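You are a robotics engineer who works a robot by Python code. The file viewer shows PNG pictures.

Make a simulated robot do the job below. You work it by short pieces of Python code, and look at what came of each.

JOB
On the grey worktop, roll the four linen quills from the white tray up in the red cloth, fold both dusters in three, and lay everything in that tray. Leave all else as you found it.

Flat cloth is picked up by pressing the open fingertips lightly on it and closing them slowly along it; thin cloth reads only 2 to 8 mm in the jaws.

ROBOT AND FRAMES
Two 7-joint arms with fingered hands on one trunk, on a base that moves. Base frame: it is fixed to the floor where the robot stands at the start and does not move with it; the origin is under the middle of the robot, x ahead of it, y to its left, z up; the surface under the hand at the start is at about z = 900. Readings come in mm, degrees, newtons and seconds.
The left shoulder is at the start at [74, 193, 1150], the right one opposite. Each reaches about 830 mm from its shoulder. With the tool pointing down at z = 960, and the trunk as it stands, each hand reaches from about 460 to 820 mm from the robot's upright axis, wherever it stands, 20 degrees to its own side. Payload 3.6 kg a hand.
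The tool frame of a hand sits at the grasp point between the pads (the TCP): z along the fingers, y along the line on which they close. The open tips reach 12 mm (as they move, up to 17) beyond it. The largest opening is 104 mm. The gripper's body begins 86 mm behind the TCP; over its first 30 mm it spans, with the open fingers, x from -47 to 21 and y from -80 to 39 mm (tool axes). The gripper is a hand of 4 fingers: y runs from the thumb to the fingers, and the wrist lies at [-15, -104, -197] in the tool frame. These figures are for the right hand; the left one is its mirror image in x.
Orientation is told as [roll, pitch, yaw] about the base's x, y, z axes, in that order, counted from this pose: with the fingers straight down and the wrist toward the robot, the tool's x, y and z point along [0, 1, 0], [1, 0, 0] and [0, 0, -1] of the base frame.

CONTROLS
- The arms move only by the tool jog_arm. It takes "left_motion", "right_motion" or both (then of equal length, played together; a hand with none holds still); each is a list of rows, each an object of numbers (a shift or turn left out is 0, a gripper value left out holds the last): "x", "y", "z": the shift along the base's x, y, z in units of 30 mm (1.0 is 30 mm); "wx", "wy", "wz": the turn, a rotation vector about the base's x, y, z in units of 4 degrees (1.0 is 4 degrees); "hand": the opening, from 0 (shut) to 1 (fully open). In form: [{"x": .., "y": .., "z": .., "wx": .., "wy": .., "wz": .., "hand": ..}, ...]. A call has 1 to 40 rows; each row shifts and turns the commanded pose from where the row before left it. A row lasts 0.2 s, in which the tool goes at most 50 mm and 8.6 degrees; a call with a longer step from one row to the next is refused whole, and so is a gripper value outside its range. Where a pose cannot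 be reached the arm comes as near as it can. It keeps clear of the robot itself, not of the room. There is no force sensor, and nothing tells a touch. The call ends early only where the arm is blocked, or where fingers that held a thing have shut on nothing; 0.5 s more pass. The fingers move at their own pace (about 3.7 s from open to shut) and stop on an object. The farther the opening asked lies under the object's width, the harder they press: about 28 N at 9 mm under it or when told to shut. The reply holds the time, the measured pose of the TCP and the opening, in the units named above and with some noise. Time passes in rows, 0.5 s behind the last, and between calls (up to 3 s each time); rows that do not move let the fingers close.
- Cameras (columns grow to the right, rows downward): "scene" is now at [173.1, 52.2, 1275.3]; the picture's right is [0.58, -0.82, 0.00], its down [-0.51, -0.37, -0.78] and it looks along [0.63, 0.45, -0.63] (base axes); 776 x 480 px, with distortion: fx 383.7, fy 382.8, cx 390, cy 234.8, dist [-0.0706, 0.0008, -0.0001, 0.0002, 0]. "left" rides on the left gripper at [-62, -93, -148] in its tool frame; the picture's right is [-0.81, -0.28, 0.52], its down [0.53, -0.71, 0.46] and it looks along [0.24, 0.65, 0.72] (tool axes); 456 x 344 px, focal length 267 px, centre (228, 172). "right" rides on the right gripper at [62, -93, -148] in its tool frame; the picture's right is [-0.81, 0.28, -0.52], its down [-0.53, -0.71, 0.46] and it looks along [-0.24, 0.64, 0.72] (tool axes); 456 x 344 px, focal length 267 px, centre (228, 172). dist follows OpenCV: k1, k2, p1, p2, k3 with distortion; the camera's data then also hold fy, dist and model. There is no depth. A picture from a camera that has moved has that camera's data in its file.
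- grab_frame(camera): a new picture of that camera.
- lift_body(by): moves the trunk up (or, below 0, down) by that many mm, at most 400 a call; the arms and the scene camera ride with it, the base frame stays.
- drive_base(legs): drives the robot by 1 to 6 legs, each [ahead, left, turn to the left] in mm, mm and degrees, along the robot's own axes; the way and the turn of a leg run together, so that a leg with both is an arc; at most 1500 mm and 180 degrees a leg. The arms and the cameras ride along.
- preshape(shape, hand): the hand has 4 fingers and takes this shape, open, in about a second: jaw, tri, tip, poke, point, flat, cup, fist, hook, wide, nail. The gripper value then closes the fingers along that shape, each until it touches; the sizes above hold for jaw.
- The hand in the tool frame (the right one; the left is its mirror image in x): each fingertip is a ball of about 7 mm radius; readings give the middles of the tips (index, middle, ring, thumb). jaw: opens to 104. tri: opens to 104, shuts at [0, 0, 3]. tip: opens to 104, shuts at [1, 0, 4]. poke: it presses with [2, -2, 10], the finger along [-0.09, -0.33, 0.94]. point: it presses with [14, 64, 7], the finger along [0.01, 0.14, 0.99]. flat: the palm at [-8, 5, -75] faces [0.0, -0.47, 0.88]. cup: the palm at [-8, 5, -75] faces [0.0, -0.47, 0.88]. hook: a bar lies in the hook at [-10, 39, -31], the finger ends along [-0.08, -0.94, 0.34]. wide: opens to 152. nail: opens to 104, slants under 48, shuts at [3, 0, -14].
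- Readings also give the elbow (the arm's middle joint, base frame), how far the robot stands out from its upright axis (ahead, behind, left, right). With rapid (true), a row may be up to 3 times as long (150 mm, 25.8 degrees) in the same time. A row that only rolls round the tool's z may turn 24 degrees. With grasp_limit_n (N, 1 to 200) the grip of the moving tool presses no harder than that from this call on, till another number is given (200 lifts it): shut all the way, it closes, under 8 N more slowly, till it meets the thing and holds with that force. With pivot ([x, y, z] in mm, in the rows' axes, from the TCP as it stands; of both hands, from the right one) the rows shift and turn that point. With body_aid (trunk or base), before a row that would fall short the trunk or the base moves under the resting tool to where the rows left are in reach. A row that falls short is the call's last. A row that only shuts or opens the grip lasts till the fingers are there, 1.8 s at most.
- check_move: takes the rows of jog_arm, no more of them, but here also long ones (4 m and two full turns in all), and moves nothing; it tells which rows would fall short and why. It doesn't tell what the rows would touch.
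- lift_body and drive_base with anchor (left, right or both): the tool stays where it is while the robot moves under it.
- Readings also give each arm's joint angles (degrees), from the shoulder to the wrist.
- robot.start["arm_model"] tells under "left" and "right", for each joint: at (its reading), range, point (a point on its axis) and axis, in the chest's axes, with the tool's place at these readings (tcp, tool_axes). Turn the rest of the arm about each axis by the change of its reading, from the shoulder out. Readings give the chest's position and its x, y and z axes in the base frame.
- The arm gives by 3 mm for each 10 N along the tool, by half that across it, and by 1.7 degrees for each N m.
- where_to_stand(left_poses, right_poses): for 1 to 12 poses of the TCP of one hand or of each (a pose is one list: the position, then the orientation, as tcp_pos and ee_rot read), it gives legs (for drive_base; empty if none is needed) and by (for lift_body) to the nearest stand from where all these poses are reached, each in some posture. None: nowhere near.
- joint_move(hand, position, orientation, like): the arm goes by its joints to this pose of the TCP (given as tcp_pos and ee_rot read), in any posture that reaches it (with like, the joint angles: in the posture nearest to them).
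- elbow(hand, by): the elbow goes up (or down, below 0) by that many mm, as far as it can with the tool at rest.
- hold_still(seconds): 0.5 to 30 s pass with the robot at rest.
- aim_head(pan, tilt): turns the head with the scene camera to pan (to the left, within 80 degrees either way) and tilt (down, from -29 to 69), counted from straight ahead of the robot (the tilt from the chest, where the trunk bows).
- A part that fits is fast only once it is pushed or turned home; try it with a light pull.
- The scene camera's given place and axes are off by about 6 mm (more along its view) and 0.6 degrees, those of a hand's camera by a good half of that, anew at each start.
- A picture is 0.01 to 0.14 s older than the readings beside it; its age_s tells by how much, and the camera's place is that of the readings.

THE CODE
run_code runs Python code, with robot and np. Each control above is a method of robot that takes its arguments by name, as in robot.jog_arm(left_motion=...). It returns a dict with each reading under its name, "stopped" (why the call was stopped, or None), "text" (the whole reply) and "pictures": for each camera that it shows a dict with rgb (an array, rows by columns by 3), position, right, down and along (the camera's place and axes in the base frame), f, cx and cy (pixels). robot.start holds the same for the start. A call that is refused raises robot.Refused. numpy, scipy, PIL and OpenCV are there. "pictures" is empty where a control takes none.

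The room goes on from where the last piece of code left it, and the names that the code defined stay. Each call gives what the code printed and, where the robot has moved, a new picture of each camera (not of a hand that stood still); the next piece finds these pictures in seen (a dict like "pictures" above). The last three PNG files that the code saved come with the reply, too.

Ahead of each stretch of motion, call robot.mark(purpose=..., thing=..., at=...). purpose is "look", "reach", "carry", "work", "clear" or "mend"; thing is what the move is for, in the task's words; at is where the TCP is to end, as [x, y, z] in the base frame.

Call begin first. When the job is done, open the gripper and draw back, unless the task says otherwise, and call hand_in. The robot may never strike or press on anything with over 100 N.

Request:
begin()

```text
The code runs in /workdir/runs/start0.
t: 0.0
left_tcp_pos: [343.9, 370.1, 1110.6]
left_ee_rot: [0.0, 0.0, 0.0]
left_width: 103.6
left_shape: jaw
left_fingertips: [[-6.3, 57.4, 3.2], [11.0, 59.5, 3.6], [28.2, 59.8, 0.3], [-0.6, -59.0, 1.2]]
left_joint angles: [-7.6, 78.0, 81.9, 131.9, 92.6, -97.7, 30.3]
left_elbow: [55.0, 504.0, 1119.0]
right_tcp_pos: [355.3, 12.2, 1118.1]
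right_ee_rot: [0.0, 0.0, -0.1]
right_width: 103.6
right_shape: jaw
right_fingertips: [[6.3, 58.4, 3.7], [-10.7, 59.5, 3.1], [-28.4, 58.4, 0.0], [-0.2, -59.1, 2.2]]
right_joint angles: [150.8, 21.8, -79.5, 129.9, -88.7, 99.9, -72.2]
right_elbow: [328.0, -282.0, 1311.0]
trunk travel left (down, up): [-384.0, 152.0]
robot x, y, heading: [-0.9, -1.6, -0.3]
stands out: [430.0, 260.0, 570.0, 350.0]
chest position: [56.3, -0.0, 1160.1]
chest axes: [[0.8705, 0.0, -0.4922], [0.0, 1.0, 0.0], [0.4922, 0.0, 0.8705]]
head pan, tilt: [35.4, 39.1]
at 0 s; pictures: scene, right, left
```

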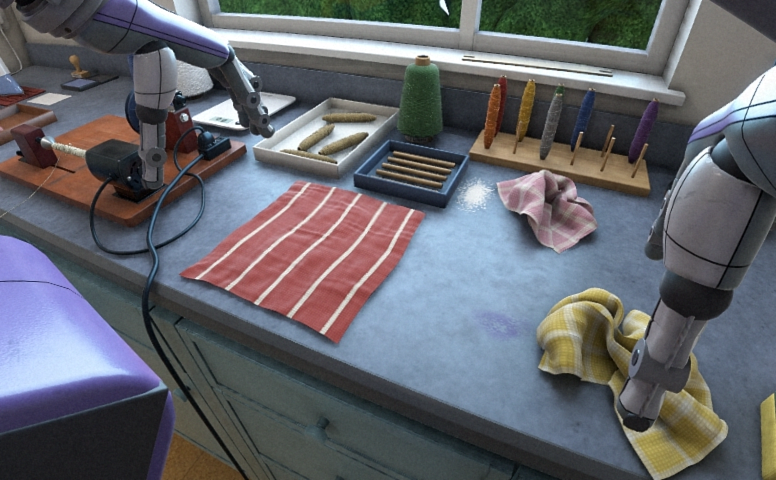

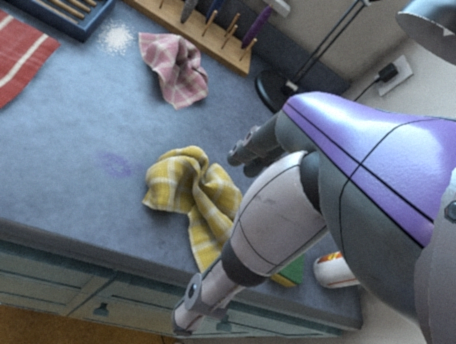

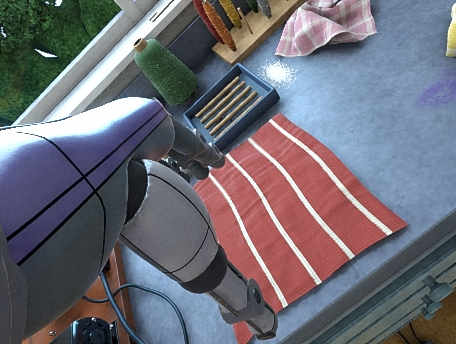

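```python
import cv2, json
from PIL import Image
print(robot.start.keys())
for k,v in robot.start.items():
    if k not in('pictures','text'): print(k, v)
for k,p in robot.start['pictures'].items():
    print(k,{a:(b if a!='rgb' else b.shape) for a,b in p.items()})
def save(p,name,scale=2,box=None):
    im=p['rgb'] if isinstance(p,dict) else p
    if box: im=im[box[1]:box[3],box[0]:box[2]]
    im=cv2.resize(np.ascontiguousarray(im),None,fx=scale,fy=scale,interpolation=cv2.INTER_CUBIC)
    Image.fromarray(im).save(name)
save(robot.start['pictures']['scene'],'s.png',2)
print([m for m in dir(robot) if not m.startswith('_')])
```

```text
dict_keys(['stopped', 'text', 't', 'left_tcp_pos', 'left_ee_rot', 'left_width', 'left_shape', 'left_fingertips', 'left_joint angles', 'left_elbow', 'right_tcp_pos', 'right_ee_rot', 'right_width', 'right_shape', 'right_fingertips', 'right_joint angles', 'right_elbow', 'trunk travel left (down, up)', 'robot x, y, heading', 'stands out', 'chest position', 'chest axes', 'head pan, tilt', 'pictures', 'arm_model'])
stopped None
t 0.0
left_tcp_pos [343.9, 370.1, 1110.6]
left_ee_rot [0.0, 0.0, 0.0]
left_width 103.6
left_shape jaw
left_fingertips [[-6.3, 57.4, 3.2], [11.0, 59.5, 3.6], [28.2, 59.8, 0.3], [-0.6, -59.0, 1.2]]
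left_joint angles [-7.6, 78.0, 81.9, 131.9, 92.6, -97.7, 30.3]
left_elbow [55.0, 504.0, 1119.0]
right_tcp_pos [355.3, 12.2, 1118.1]
right_ee_rot [0.0, 0.0, -0.1]
right_width 103.6
right_shape jaw
right_fingertips [[6.3, 58.4, 3.7], [-10.7, 59.5, 3.1], [-28.4, 58.4, 0.0], [-0.2, -59.1, 2.2]]
right_joint angles [150.8, 21.8, -79.5, 129.9, -88.7, 99.9, -72.2]
right_elbow [328.0, -282.0, 1311.0]
trunk travel left (down, up) [-384.0, 152.0]
robot x, y, heading [-0.9, -1.6, -0.3]
stands out [430.0, 260.0, 570.0, 350.0]
chest position [56.3, -0.0, 1160.1]
chest axes [[0.8705, 0.0, -0.4922], [0.0, 1.0, 0.0], [0.4922, 0.0, 0.8705]]
head pan, tilt [35.4, 39.1]
arm_model {'left': {'at': [-7.59, 78.05, 81.9, 131.85, 92.56, -97.72, 30.29], 'range': [[-66.0, 170.0], [-23.0, 147.0], [-147.0, 147.0], [2.0, 144.0], [-164.0, 164.0], [-115.0, 115.0], [-172.0, 172.0]], 'point': [[20.0, 124.6, 0.0], [20.0, 192.6, 0.0], [17.4, 284.2, -19.2], [19.3, 503.8, -36.6], [43.9, 483.0, 54.5], [86.5, 385.0, 218.7], [137.0, 385.0, 196.8]], 'axis': [[0.0, -1.0, 0.0], [0.9912, 0.0, -0.1321], [0.0274, -0.9783, 0.2053], [0.9631, -0.0292, -0.2675], [-0.2176, 0.5001, -0.8382], [-0.201, -0.8633, -0.4629], [-0.9172, 0.0, 0.3984]], 'slides': [False, False, False, False, False, False, False], 'tcp': [274.6, 370.1, 98.5], 'tool_axes': [[0.0001, 1.0, 0.0003], [0.8702, -0.0003, 0.4928], [0.4928, 0.0002, -0.8702]]}, 'right': {'at': [150.77, 21.79, -79.47, 129.89, -88.7, 99.87, -72.21], 'range': [[-66.0, 170.0], [-23.0, 147.0], [-147.0, 147.0], [2.0, 144.0], [-164.0, 164.0], [-115.0, 115.0], [-172.0, 172.0]], 'point': [[20.0, -124.6, 0.0], [20.0, -192.6, 0.0], [62.4, -227.4, 75.8], [162.0, -281.8, 264.7], [147.0, -186.5, 271.4], [92.9, -2.7, 230.9], [143.3, -2.8, 208.9]], 'axis': [[0.0, -1.0, 0.0], [0.8727, 0.0, -0.4883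], [0.4534, -0.3712, 0.8103], [-0.8911, -0.1696, 0.4209], [-0.2764, 0.9385, -0.2069], [-0.3801, -0.3045, -0.8734], [0.917, -0.0005, -0.3989]], 'slides': [False, False, False, False, False, False, False], 'tcp': [280.9, 12.2, 110.6], 'tool_axes': [[0.0009, 1.0, 0.0008], [0.8704, -0.0012, 0.4923], [0.4923, 0.0003, -0.8704]]}}
scene {'position': array([ 173.1,   52.2, 1275.3]), 'right': array([ 0.579 , -0.8153,  0.    ]), 'down': array([-0.5146, -0.3654, -0.7756]), 'along': array([ 0.6324,  0.4491, -0.6312]), 'f': 383.7, 'cx': 390.0, 'cy': 234.8, 'fy': 382.8, 'dist': array([-0.0706,  0.0008, -0.0001,  0.0002,  0.    ]), 'model': 'radial', 'age_s': 0.048, 'rgb': (480, 776, 3)}
right {'position': array([ 264.3,   75. , 1264.6]), 'right': array([ 0.2737, -0.8112,  0.5167]), 'down': array([-0.7141, -0.5313, -0.4559]), 'along': array([ 0.6444, -0.2442, -0.7247]), 'f': 267.1, 'cx': 228.0, 'cy': 172.0, 'age_s': 0.04, 'rgb': (344, 456, 3)}
left {'position': array([ 250.9,  307.8, 1259.6]), 'right': array([-0.2753, -0.8099, -0.518 ]), 'down': array([-0.7126,  0.5335, -0.4556]), 'along': array([ 0.6453,  0.2436, -0.724 ]), 'f': 267.1, 'cx': 228.0, 'cy': 172.0, 'age_s': 0.018, 'rgb': (344, 456, 3)}
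['Refused', 'start']
at 0 s; pictures: s.png
```

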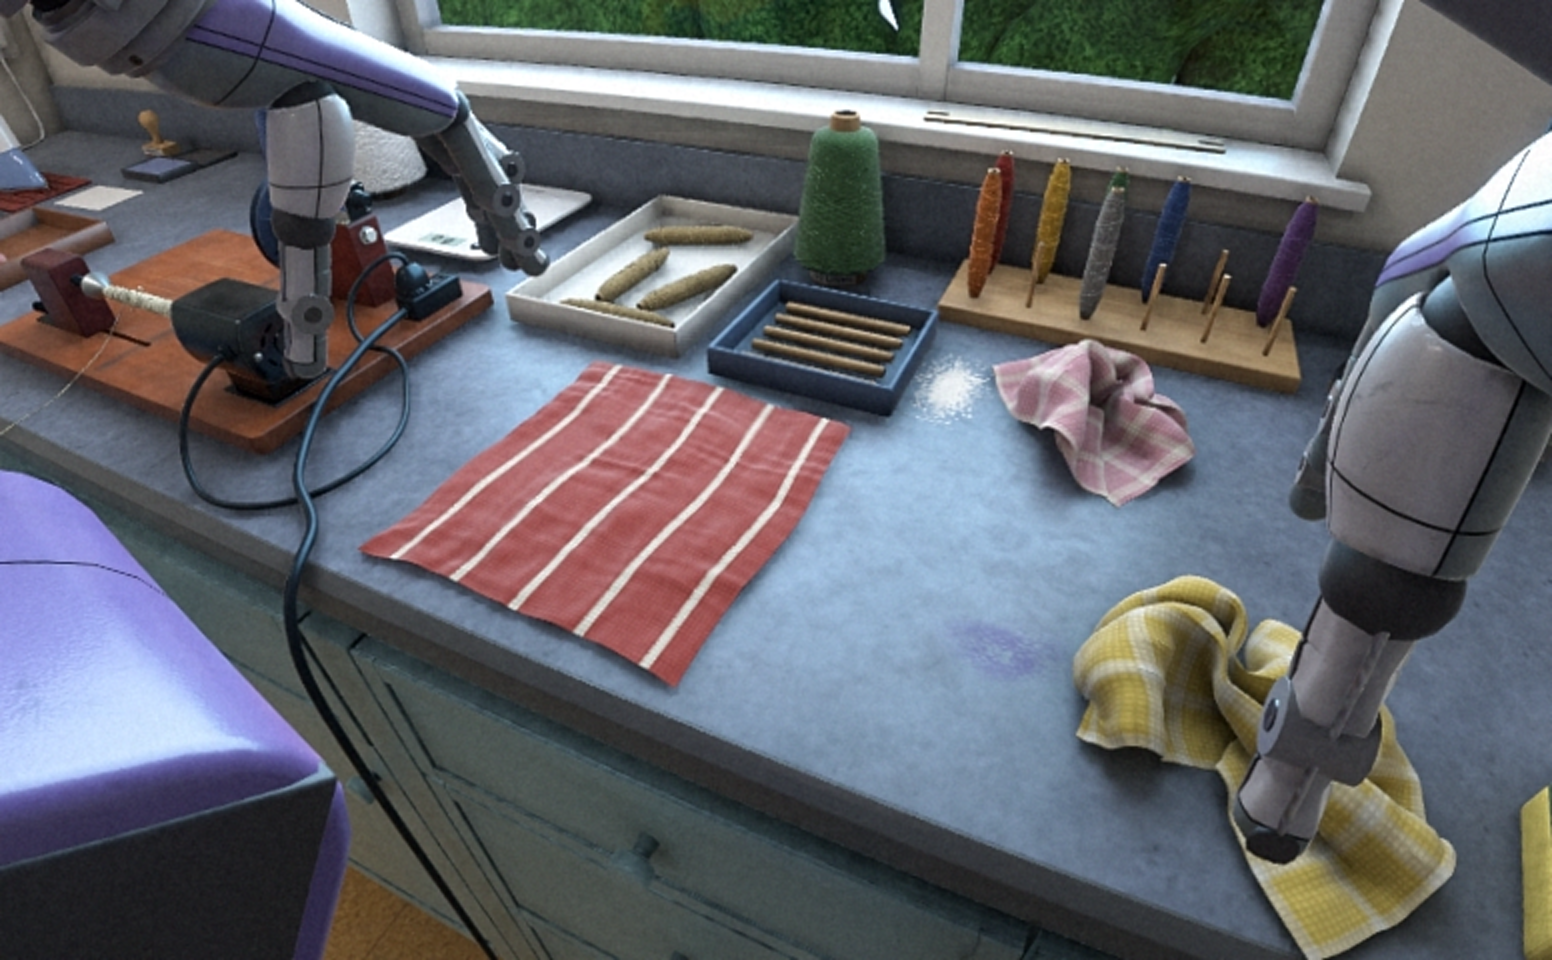

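```python
def proj(p,P):
    P=np.asarray(P,float); d=P-p['position']
    x=d@p['right']; y=d@p['down']; z=d@p['along']
    x=x/z; y=y/z
    if 'dist' in p and p['dist'] is not None:
        k1,k2,p1,p2,k3=p['dist']; r2=x*x+y*y
        s=1+k1*r2+k2*r2*r2+k3*r2**3
        x,y=x*s+2*p1*x*y+p2*(r2+2*x*x), y*s+p1*(r2+2*y*y)+2*p2*x*y
    u=p['f']*x+p['cx']; v=p.get('fy',p['f'])*y+p['cy']
    u=np.where(z>0,u,-1e4)
    return np.stack([u,v],-1)
def ray(p,u,v):
    x=(u-p['cx'])/p['f']; y=(v-p['cy'])/p.get('fy',p['f'])
    if 'dist' in p and p['dist'] is not None:
        k1,k2,p1,p2,k3=p['dist']; x0,y0=x,y
        for i in range(20):
            r2=x*x+y*y; s=1+k1*r2+k2*r2*r2+k3*r2**3
            x=(x0-(2*p1*x*y+p2*(r2+2*x*x)))/s; y=(y0-(p1*(r2+2*y*y)+2*p2*x*y))/s
    d=x*p['right']+y*p['down']+p['along']
    return d/np.linalg.norm(d)
def bp(p,u,v,z=900):
    d=ray(p,u,v); t=(z-p['position'][2])/d[2]
    return np.round(p['position']+t*d,1)
def tri(obs):
    A=np.zeros((3,3));b=np.zeros(3)
    for p,u,v in obs:
        d=ray(p,u,v);M=np.eye(3)-np.outer(d,d);A+=M;b+=M@p['position']
    X=np.linalg.solve(A,b)
    return np.round(X,1),[np.round(proj(p,X)-[u,v],1) for p,u,v in obs]
def ortho(p,xr,yr,z=900,s=2.0,name=None,grid=50,ret=False):
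    # picture: up = +x, left = +y
    xs=np.arange(xr[1],xr[0],-1/s); ys=np.arange(yr[1],yr[0],-1/s)
    Y,X=np.meshgrid(ys,xs); P=np.stack([X,Y,np.full_like(X,z)],-1)
    uv=proj(p,P).astype(np.float32)
    im=cv2.remap(np.ascontiguousarray(p['rgb']),uv[...,0],uv[...,1],cv2.INTER_CUBIC)
    raw=im.copy()
    if grid:
        ov=im.copy()
        for x in range(int(np.ceil(xr[0]/grid)*grid),int(xr[1])+1,grid):
            r=int(round((xr[1]-x)*s)); cv2.line(ov,(0,r),(im.shape[1],r),(255,255,0),1)
        for y in range(int(np.ceil(yr[0]/grid)*grid),int(yr[1])+1,grid):
            c=int(round((yr[1]-y)*s)); cv2.line(ov,(c,0),(c,im.shape[0]),(255,255,0),1)
        im=cv2.addWeighted(im,0.7,ov,0.3,0)
        for x in range(int(np.ceil(xr[0]/grid)*grid),int(xr[1])+1,grid):
            r=int(round((xr[1]-x)*s)); cv2.putText(im,str(x),(2,r-2),0,0.45,(255,255,0),1)
        for y in range(int(np.ceil(yr[0]/grid)*grid),int(yr[1])+1,grid):
            c=int(round((yr[1]-y)*s)); cv2.putText(im,str(y),(c+2,12),0,0.45,(255,255,0),1)
    if name: Image.fromarray(im).save(name)
    return raw if ret else im
S0=robot.start['pictures']
ortho(S0['scene'],(250,950),(-250,850),s=1.4,name='o1.png')
ortho(S0['left'],(250,950),(-250,850),s=1.4,name='o2.png')
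ortho(S0['right'],(250,950),(-450,650),s=1.4,name='o3.png')
```

```text
at 0 s; pictures: o1.png, o2.png, o3.png
```

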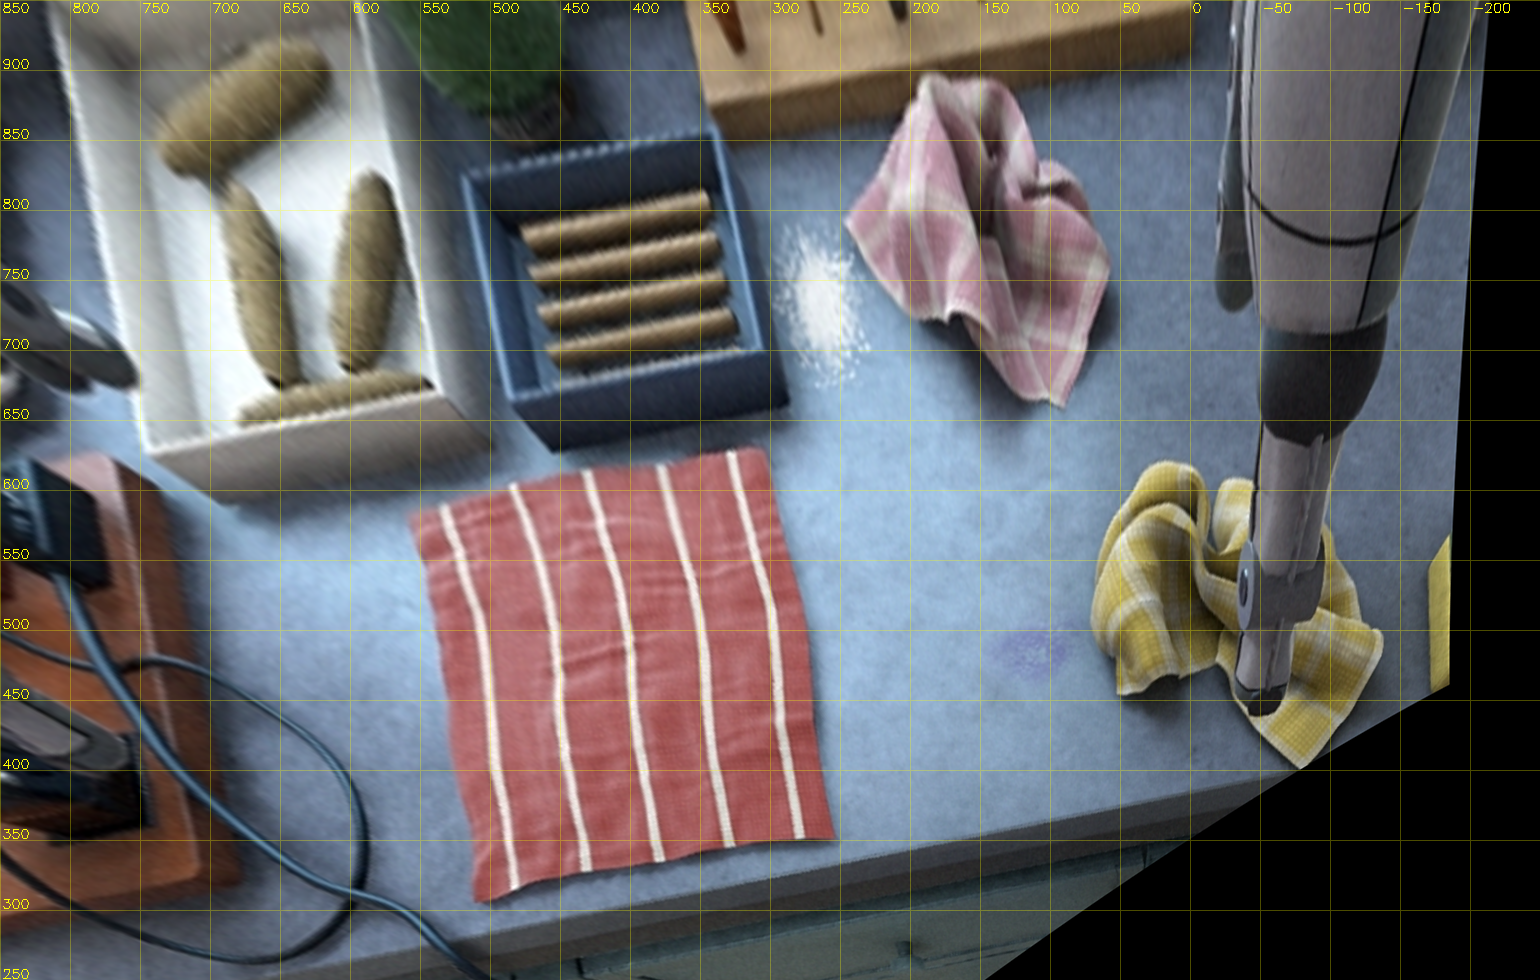

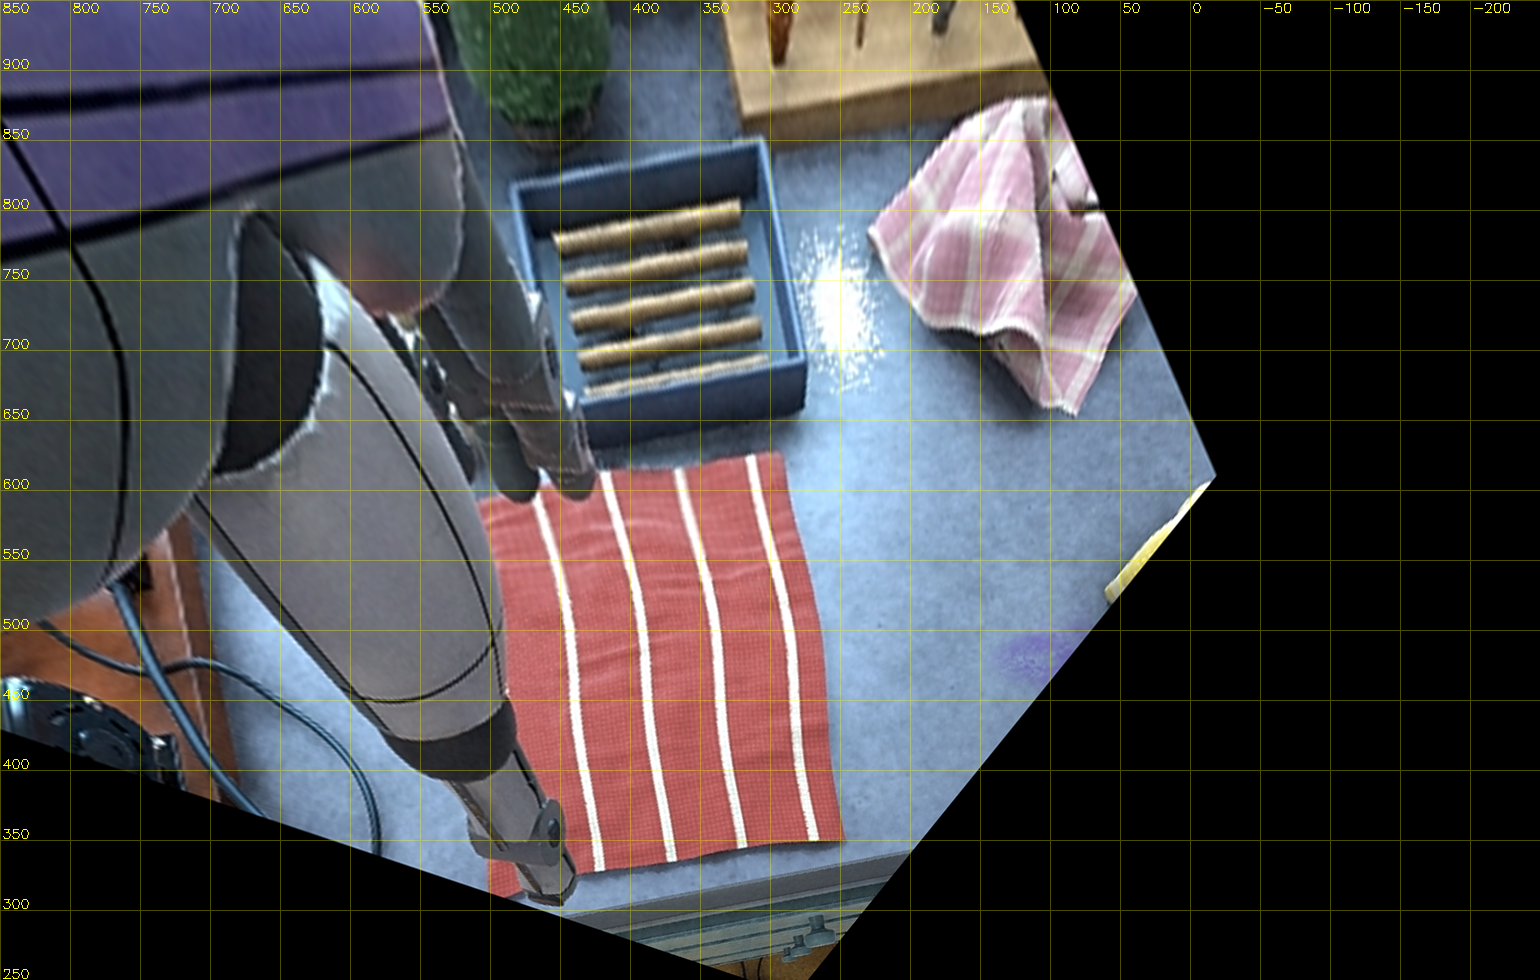

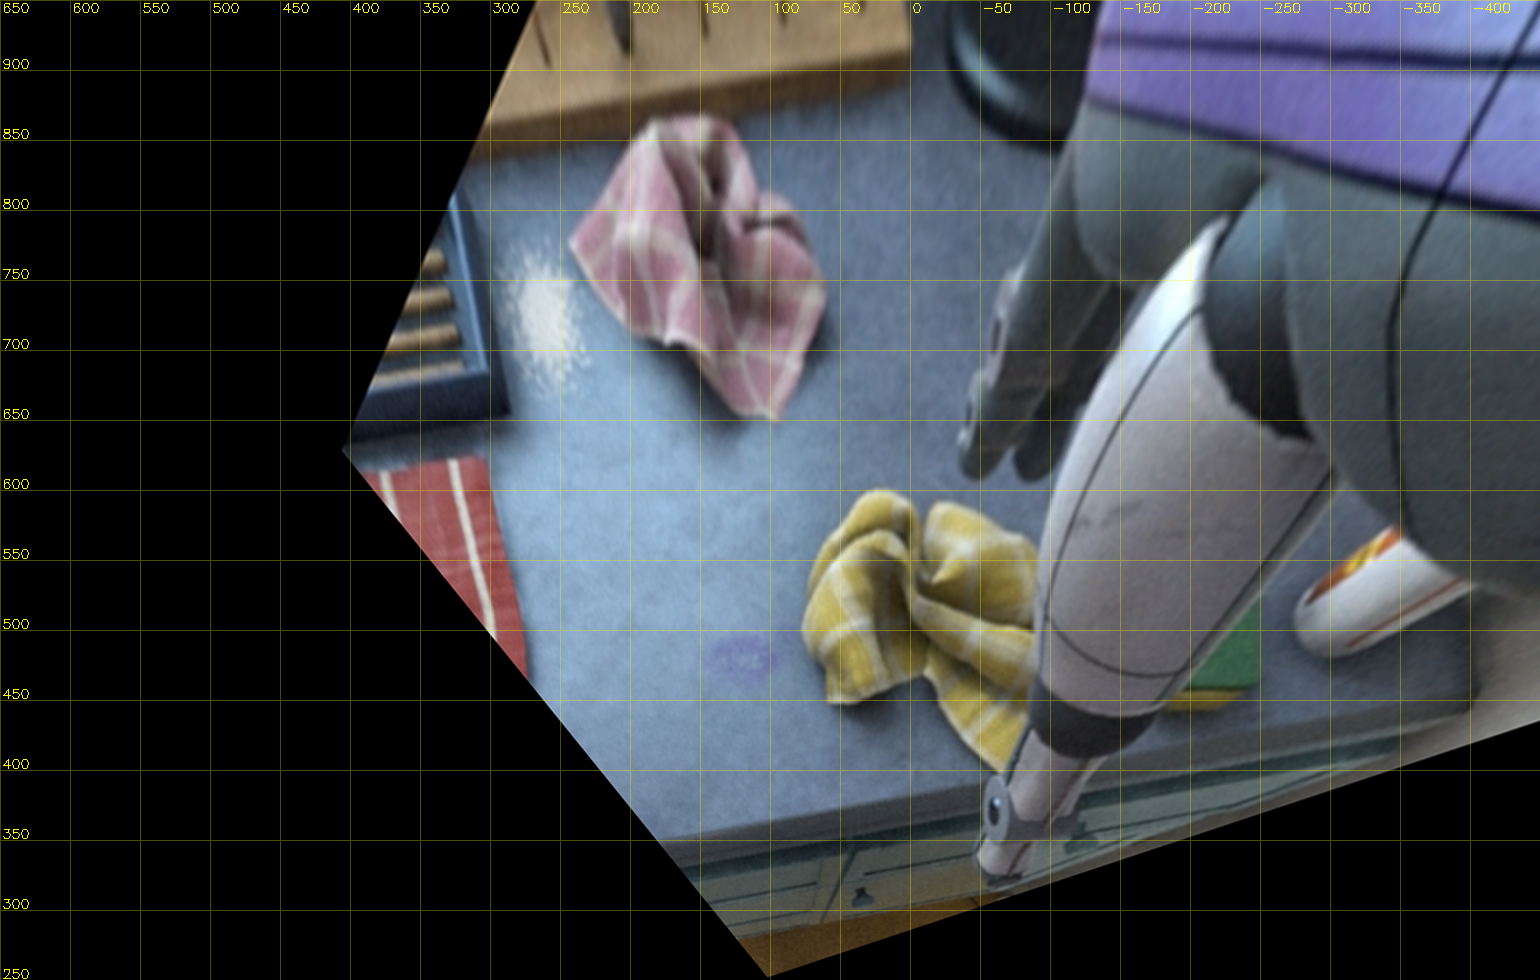

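```python
import time
save(S0['scene'],'a.png',7,(240,85,420,195))
save(S0['scene'],'b.png',7,(480,155,620,265))
save(S0['right'],'c.png',6,(120,15,280,290))
# red cloth corners
def back(p,x,y): 
    return proj(p,[x,y,900])
print(tri([(S0['scene'],*back(S0['scene'],351,254.5)),(S0['left'],*back(S0['left'],350,247))]))
print(tri([(S0['scene'],*back(S0['scene'],631,305)),(S0['left'],*back(S0['left'],627,293)),(S0['right'],*back(S0['right'],624,304))]))
print(tri([(S0['scene'],*back(S0['scene'],792,246)),(S0['left'],*back(S0['left'],785,230)),(S0['right'],*back(S0['right'],776,244))]))
```

```text
(array([346.6, 248.9, 910.3]), [array([ 0.3, -0.3]), array([0.2, 0.4])])
(array([608.7, 293.5, 917.2]), [array([-0.5,  0.4]), array([0.2, 0. ]), array([ 0.5, -0.5])])
(array([750.4, 234.4, 922.3]), [array([-1. ,  1.2]), array([0.5, 0.2]), array([ 1.1, -1.4])])
at 0 s; pictures: a.png, b.png, c.png
```

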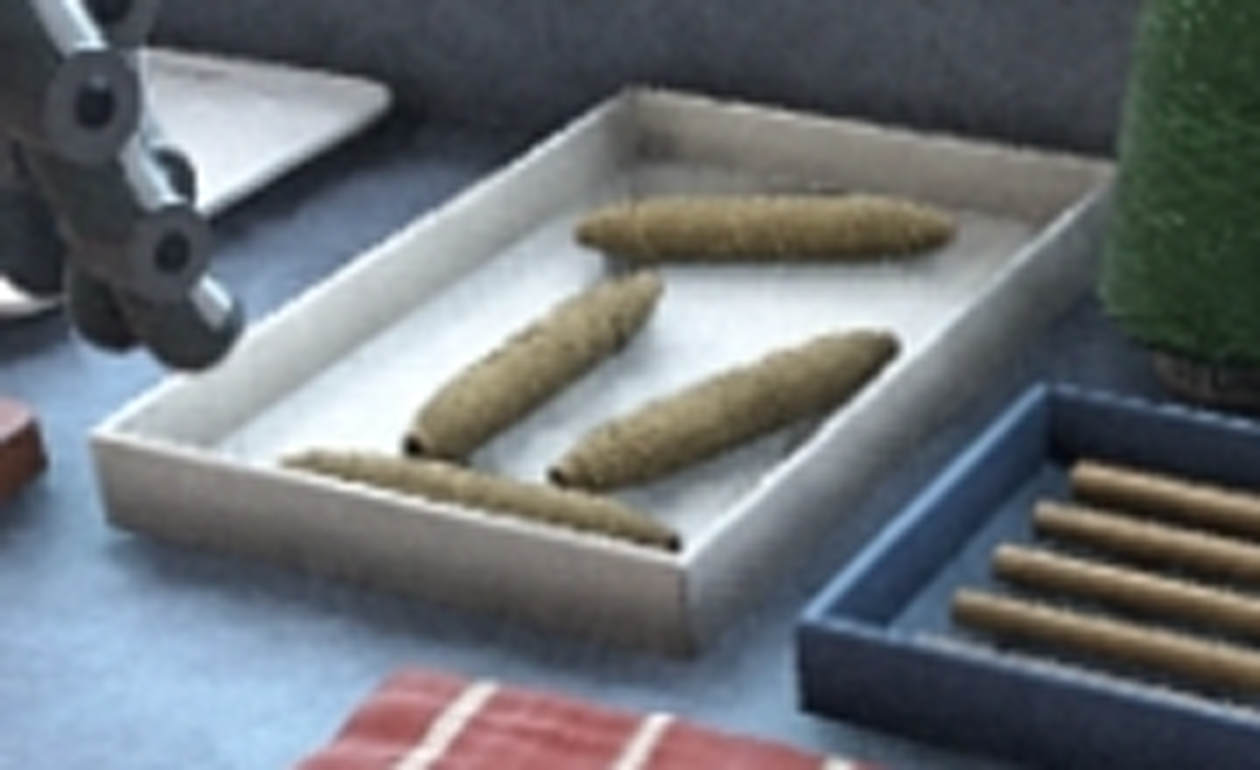

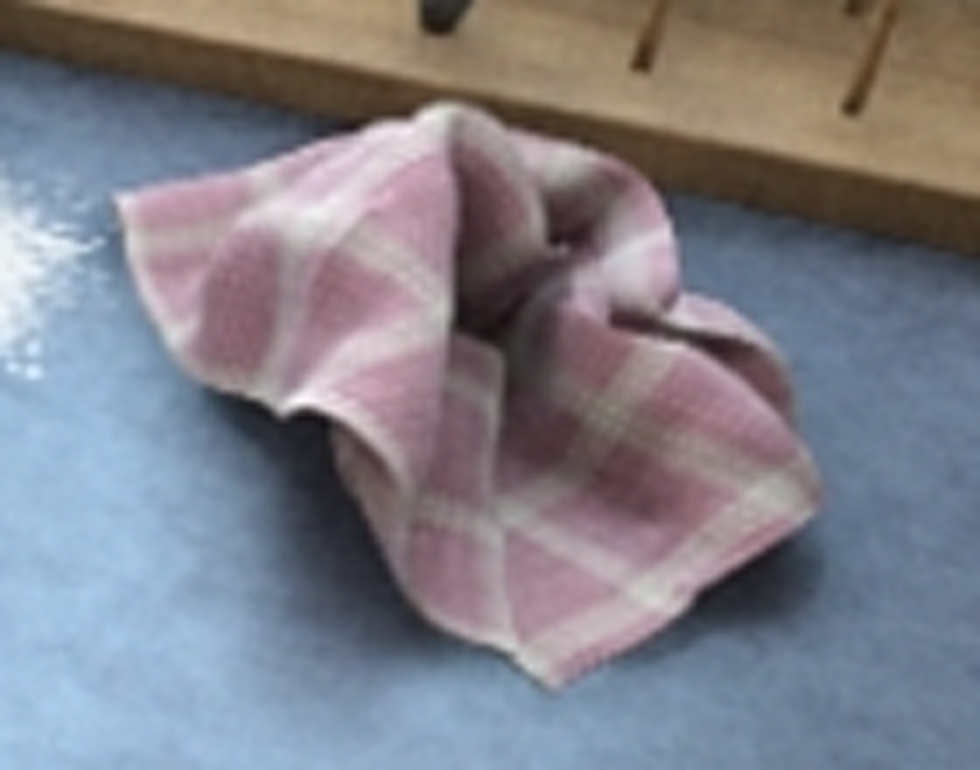

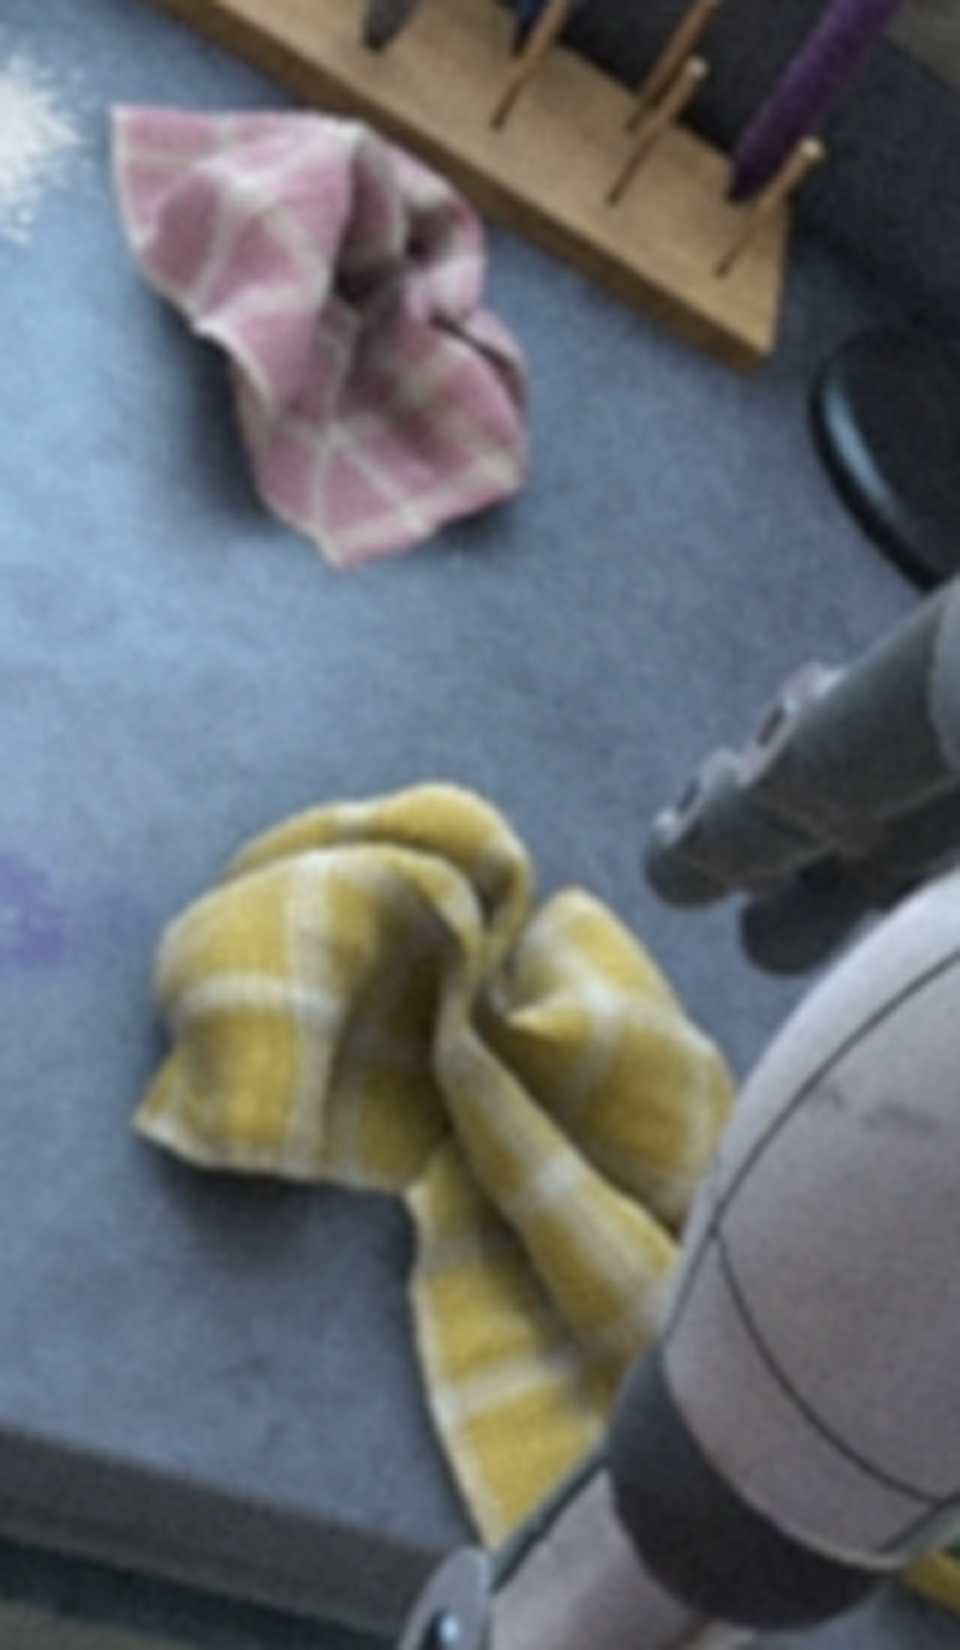

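```python
from scipy.spatial.transform import Rotation as Rot
from scipy.optimize import least_squares
AM=robot.start['arm_model']
R0=np.array([[0,1,0],[1,0,0],[0,0,-1]],float).T
def rpy2R(rpy): return Rot.from_euler('xyz',rpy,degrees=True).as_matrix()@R0
def R2rpy(R): return Rot.from_matrix(R@R0.T).as_euler('xyz',degrees=True)
TH=np.radians(11.0)
U=np.array([np.cos(TH),np.sin(TH),0]);V=np.array([-np.sin(TH),np.cos(TH),0]);Z=np.array([0,0,1.])
def W(u,v,z): return u*U+v*V+z*Z
def C(P): P=np.asarray(P,float); return np.round(np.stack([P@U,P@V,P@Z],-1),1)
def fk(h,q):
    m=AM[h];R=np.eye(3);t=np.zeros(3);pts=[]
    for i in range(7):
        p=np.array(m['point'][i]);a=np.array(m['axis'][i]);a=a/np.linalg.norm(a)
        pts.append(R@p+t)
        Ri=Rot.from_rotvec(a*np.radians(q[i]-m['at'][i])).as_matrix()
        t=t+R@(p-Ri@p);R=R@Ri
    return R@np.array(m['tcp'])+t,R@np.array(m['tool_axes']).T,np.array(pts)
p=S0['scene']
for nm,(a,b) in dict(q1=((285,462),(678,543)),q2=((412,443),(655,280)),q3=((557,477),(897,343)),q4=((578,233),(955,226))).items():
    A=bp(p,240+a[0]/7-.5,85+a[1]/7-.5,915);B=bp(p,240+b[0]/7-.5,85+b[1]/7-.5,915)
    print(nm,C(A),C(B),np.linalg.norm(A-B))
for a in [(93,437),(685,565),(1115,172),(632,90)]:
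    print(C(bp(p,240+a[0]/7-.5,85+a[1]/7-.5,935)))
for a in [(107,525),(690,655)]:
    print(C(bp(p,240+a[0]/7-.5,85+a[1]/7-.5,900)))
def pose(u,v,z,rpy): return [*W(u,v,z).round(1),*rpy]
for L in ([pose(930,480,915,[0,0,11]),pose(450,310,915,[0,0,11])],[pose(930,480,915,[0,-20,11]),pose(450,310,915,[0,0,11])],[pose(410,400,905,[0,0,11]),pose(680,400,905,[0,0,11])]):
    r=robot.where_to_stand(left_poses=L);print(r['text'])
```

```text
q1 [741.4 521.8 915. ] [745.2 389.3 915. ] 132.60980355916385
q2 [766.8 494.2 915. ] [900.1 490.3 915. ] 133.3608638244369
q3 [765.5 442.2 915. ] [888.2 393.8 915. ] 131.82173568877027
q4 [924.4 536.  915. ] [982.4 419.4 915. ] 130.18590553512306
[701.1 554.8 935. ]
[704.2 361.  935. ]
[1003.4  368.4  935. ]
[1006.9  562.6  935. ]
[710.1 566.7 900. ]
[715.2 369.2 900. ]
legs: None
by: None
legs: [[-75.0, 600.0, 0.0], [0.0, 0.0, -60.0]]
by: -100.0
legs: []
by: -100.0
at 0 s; pictures: scene
```

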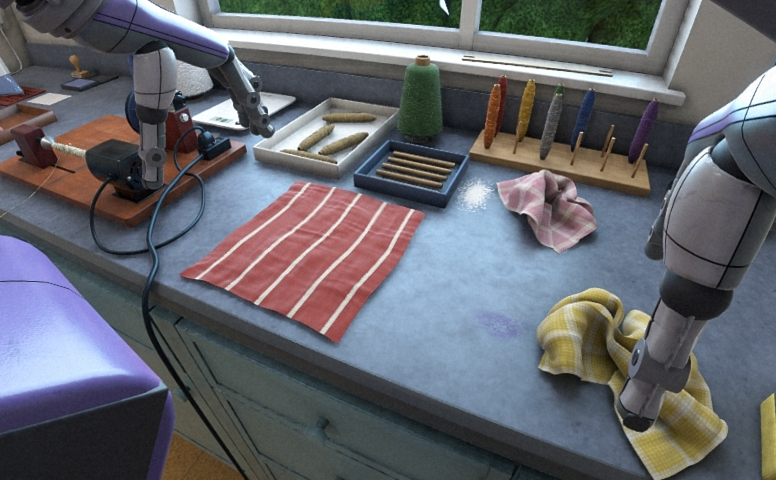

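```python
st=dict(robot.start)
def chest(st):
    return np.array(st['chest position']),np.array(st['chest axes']).T
cp,cR=chest(st)
for h in('left','right'):
    p_,R_,pts=fk(h,st[h+'_joint angles']);print(cp+cR@p_,(cp+pts@cR.T).round())
    print(np.linalg.norm(pts[3]-pts[1]),np.linalg.norm(pts[5]-pts[3]),(R_.T@(pts[5]-p_)).round(),(R_.T@(pts[6]-p_)).round())
for pit in(0,-15,-30,-40):
  for yaw in (11,36):
    r=robot.where_to_stand(left_poses=[pose(953,478,912,[0,pit,yaw])]);print(pit,yaw,r['legs'],r['by'])
for u in (750,800,850,900):
    r=robot.where_to_stand(left_poses=[pose(u,478,912,[0,0,11])]);print(u,r['legs'],r['by'])
    r=robot.where_to_stand(left_poses=[pose(u,200,912,[0,0,11])]);print(u,'v200',r['legs'],r['by'])
```

```text
[ 343.62292856  369.86798519 1110.4453755 ] [[  74.  125. 1150.]
 [  74.  193. 1150.]
 [  62.  284. 1135.]
 [  55.  504. 1119.]
 [ 121.  483. 1186.]
 [ 239.  385. 1308.]
 [ 272.  385. 1264.]]
313.3456398292467 289.4950276311972 [  15. -104. -197.] [  15.  -71. -153.]
[ 355.35598929   11.95744172 1118.12851794] [[  74. -125. 1150.]
 [  74. -193. 1150.]
 [ 148. -227. 1195.]
 [ 328. -282. 1311.]
 [ 318. -187. 1324.]
 [ 251.   -3. 1315.]
 [ 284.   -3. 1271.]]
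313.3476172523894 289.50658023609765 [ -15. -104. -197.] [ -15.  -71. -153.]
0 11 None None
0 36 None None
-15 11 [[-75.0, 600.0, 0.0], [0.0, 0.0, -60.0]] -100.0
-15 36 None None
-30 11 [[-75.0, 600.0, 0.0], [0.0, 0.0, -60.0]] -200.0
-30 36 [[-75.0, 600.0, 0.0], [0.0, 0.0, -60.0]] -200.0
-40 11 [[-75.0, 600.0, 0.0], [0.0, 0.0, -60.0]] -200.0
-40 36 [[-75.0, 600.0, 0.0], [0.0, 0.0, -60.0]] -200.0
750 [[-75.0, 600.0, 0.0], [0.0, 0.0, -30.0]] 0.0
750 v200 [[75.0, -75.0, 0.0]] -100.0
800 [[-75.0, 600.0, 0.0], [0.0, 0.0, -60.0]] 0.0
800 v200 [[75.0, -75.0, 0.0], [0.0, 0.0, -15.0]] -100.0
850 [[-75.0, 600.0, 0.0], [0.0, 0.0, -60.0]] -100.0
850 v200 [[75.0, -75.0, 0.0], [0.0, 0.0, -15.0]] -100.0
900 [[-75.0, 600.0, 0.0], [0.0, 0.0, -60.0]] -100.0
900 v200 None None
at 0 s; pictures: scene
```

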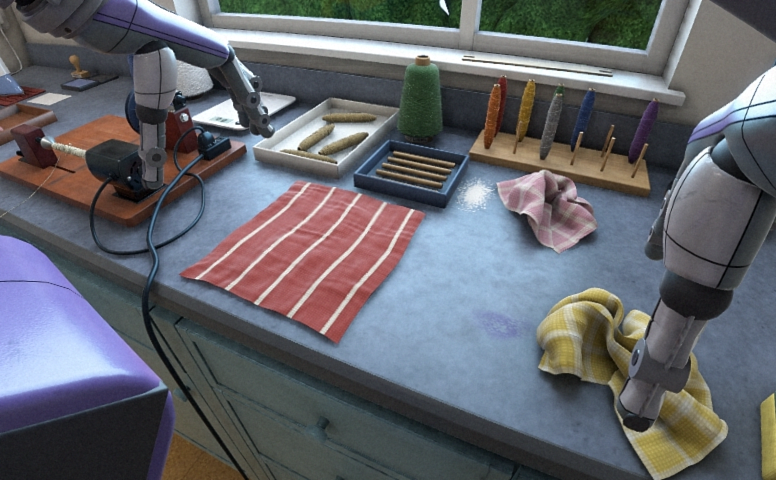

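```python
robot.mark(purpose="look",thing="floor in front of the worktop",at=st['left_tcp_pos'])
r=robot.aim_head(pan=35,tilt=69)
print(r['text'])
Sdown=r['pictures'].get('scene') or robot.grab_frame(camera='scene')['pictures']['scene']
save(Sdown,'a.png',2)
```

```text
t: 1.0
left_tcp_pos: [343.8, 370.1, 1110.6]
left_ee_rot: [0.0, 0.0, 0.0]
left_width: 103.6
left_shape: jaw
left_fingertips: [[-6.3, 57.4, 3.2], [11.0, 59.5, 3.6], [28.2, 59.8, 0.3], [-0.6, -59.0, 1.2]]
left_joint angles: [-7.6, 78.0, 81.9, 131.9, 92.6, -97.7, 30.3]
left_elbow: [55.0, 504.0, 1119.0]
right_tcp_pos: [355.3, 12.2, 1118.1]
right_ee_rot: [0.0, 0.0, -0.1]
right_width: 103.6
right_shape: jaw
right_fingertips: [[6.3, 58.4, 3.7], [-10.7, 59.5, 3.1], [-28.4, 58.4, 0.0], [-0.2, -59.1, 2.2]]
right_joint angles: [150.8, 21.8, -79.5, 129.9, -88.7, 99.9, -72.2]
right_elbow: [328.0, -282.0, 1311.0]
trunk travel left (down, up): [-384.0, 152.0]
robot x, y, heading: [-0.9, -1.6, -0.3]
stands out: [430.0, 260.0, 570.0, 350.0]
chest position: [56.3, -0.0, 1160.1]
chest axes: [[0.8705, 0.0, -0.4922], [0.0, 1.0, 0.0], [0.4922, 0.0, 0.8705]]
head pan, tilt: [35.4, 42.5]
cut short: leg 1
at 1 s; pictures: scene, a.png
```

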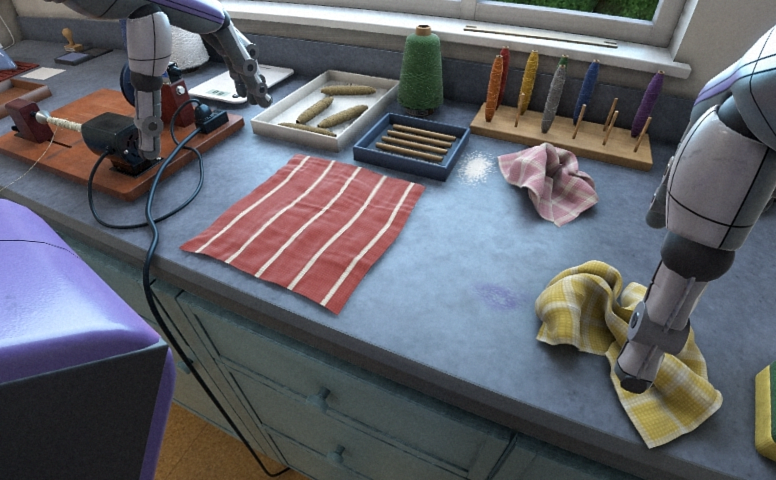

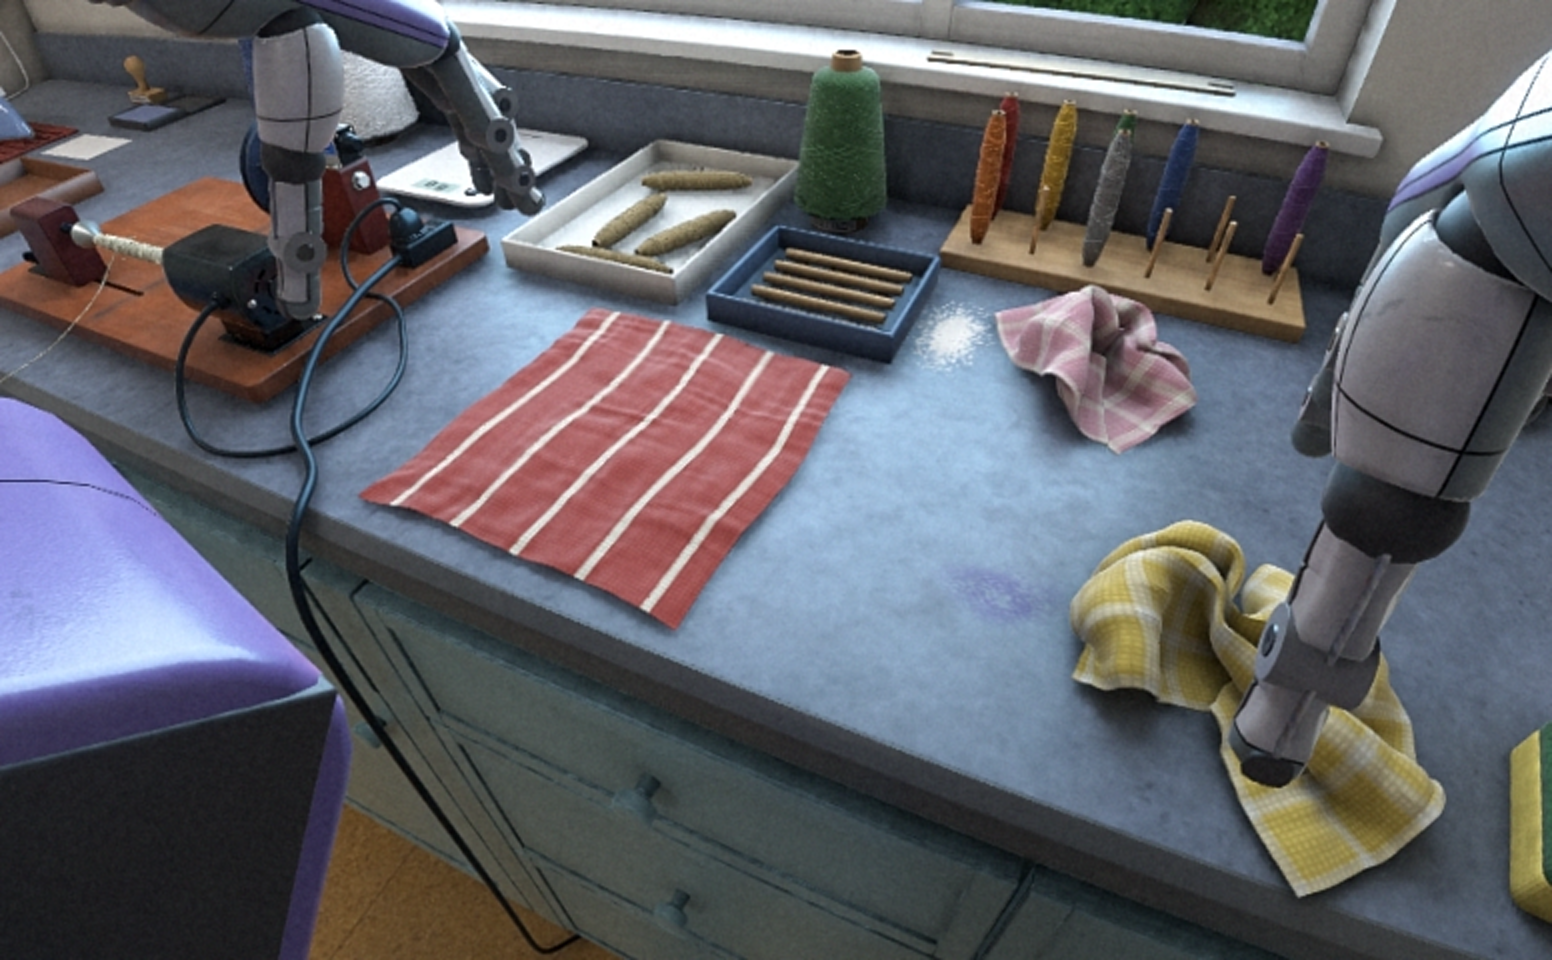

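```python
print(bp(Sdown,271,475,5),C(bp(Sdown,271,475,5)),C(bp(Sdown,290,468,5)))
ortho(Sdown,(0,700),(-300,900),z=0,s=1.2,name='o1.png')
def rows_between(p0,R0_,p1,R1_,n=None,hand=None,h0=None,vmax=45,wmax=8,ease=False):
    d=np.asarray(p1,float)-np.asarray(p0,float); w=np.degrees(Rot.from_matrix(R1_@R0_.T).as_rotvec())
    n=n or max(1,int(np.ceil(max(np.linalg.norm(d)/vmax,np.linalg.norm(w)/wmax))))
    rows=[]
    for i in range(n):
        r_=dict(x=d[0]/n/30,y=d[1]/n/30,z=d[2]/n/30,wx=w[0]/n/4,wy=w[1]/n/4,wz=w[2]/n/4)
        if hand is not None: r_['hand']=hand
        rows.append({k:float(v) for k,v in r_.items()})
    return rows
st=r
rows=rows_between(st['right_tcp_pos'],rpy2R(st['right_ee_rot']),[420,-120,1080],rpy2R([0,0,0]))
print(robot.check_move(right_motion=rows)['text'])
```

```text
[231.5 526.1   5. ] [327.6 472.3   5. ] [368.6 432.2   5. ]
every row is in reach
right fingertips at the last pose, as now bent (base frame): [[478.0, -114.0, 1077.0], [479.0, -131.0, 1076.0], [479.0, -148.0, 1080.0], [361.0, -120.0, 1078.0]]
at 1 s; pictures: scene, o1.png
```

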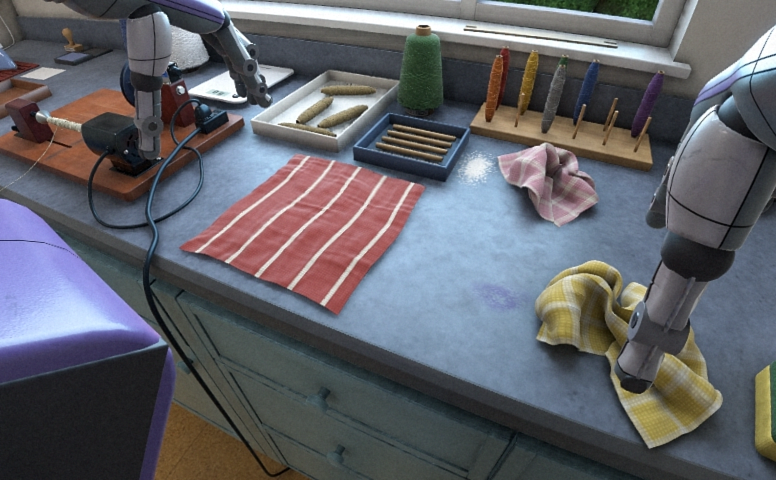

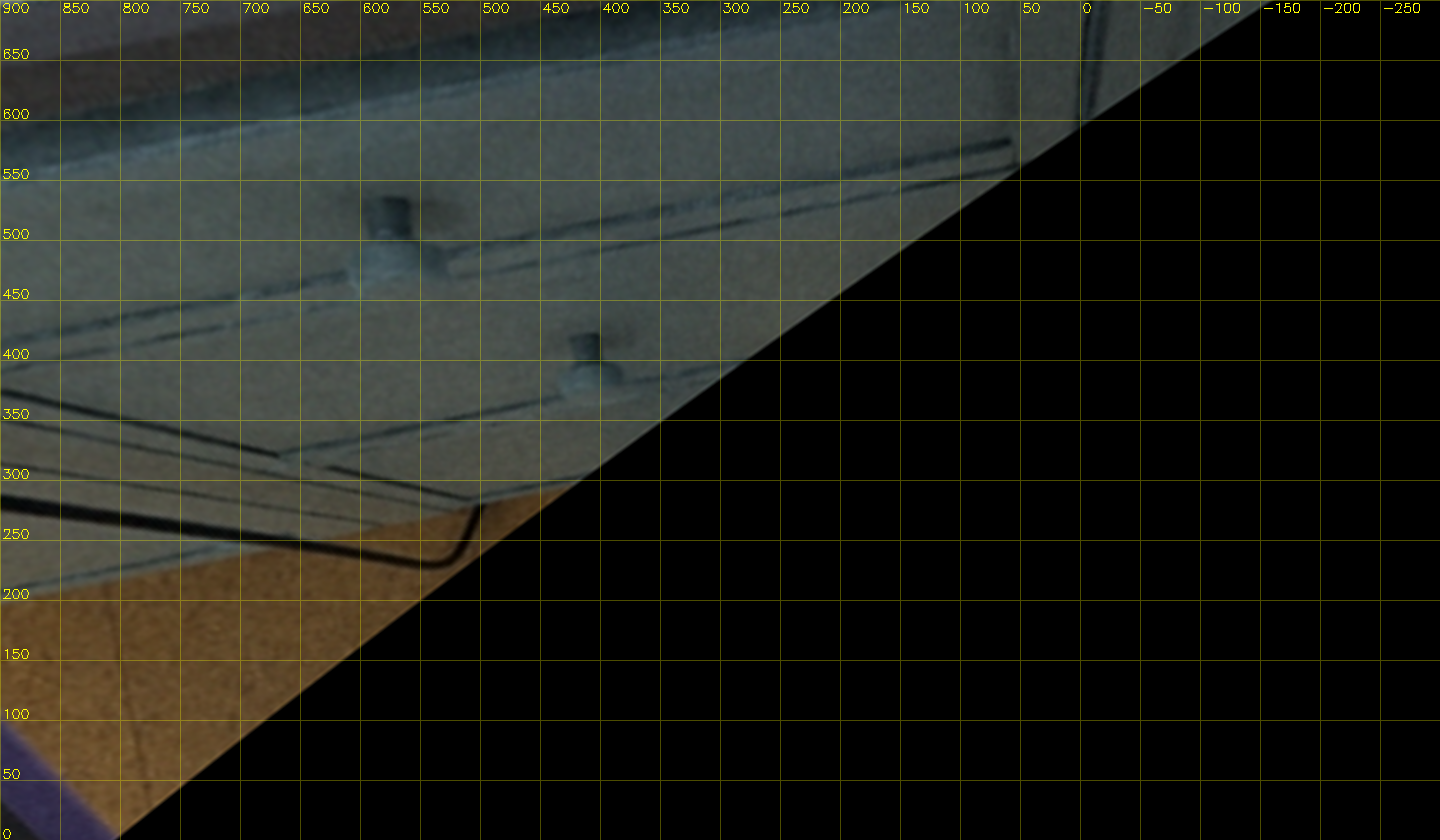

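```python
robot.mark(purpose="look",thing="floor in front of the worktop",at=[430,-70,1060])
rows=rows_between(st['right_tcp_pos'],rpy2R(st['right_ee_rot']),[430,-70,1060],rpy2R([0,0,0]),vmax=30)
st=robot.jog_arm(right_motion=rows)
print(st['right_elbow'],st['stands out'],st['right_joint angles'],st['stopped'])
Sa=st['pictures']
st=robot.aim_head(pan=35,tilt=69)
print(st['head pan, tilt'],st['text'][-60:])
Sdown=st['pictures']['scene']
save(Sdown,'a.png',2)
```

```text
[313.0, -374.0, 1240.0] [510.0, 260.0, 570.0, 440.0] [139.7, 40.7, -87.1, 132.9, -104.7, 92.7, -88.4] None
[35.0, 68.7] 0, 0.0], [0.4922, 0.0, 0.8705]]
head pan, tilt: [35.0, 68.7]
Traceback (most recent call last):
  File "code8", line 9, in <module>
    Sdown=st['pictures']['scene']
          ~~~~~~~~~~~~~~^^^^^^^^^
KeyError: 'scene'
at 4 s; pictures: scene, right
```

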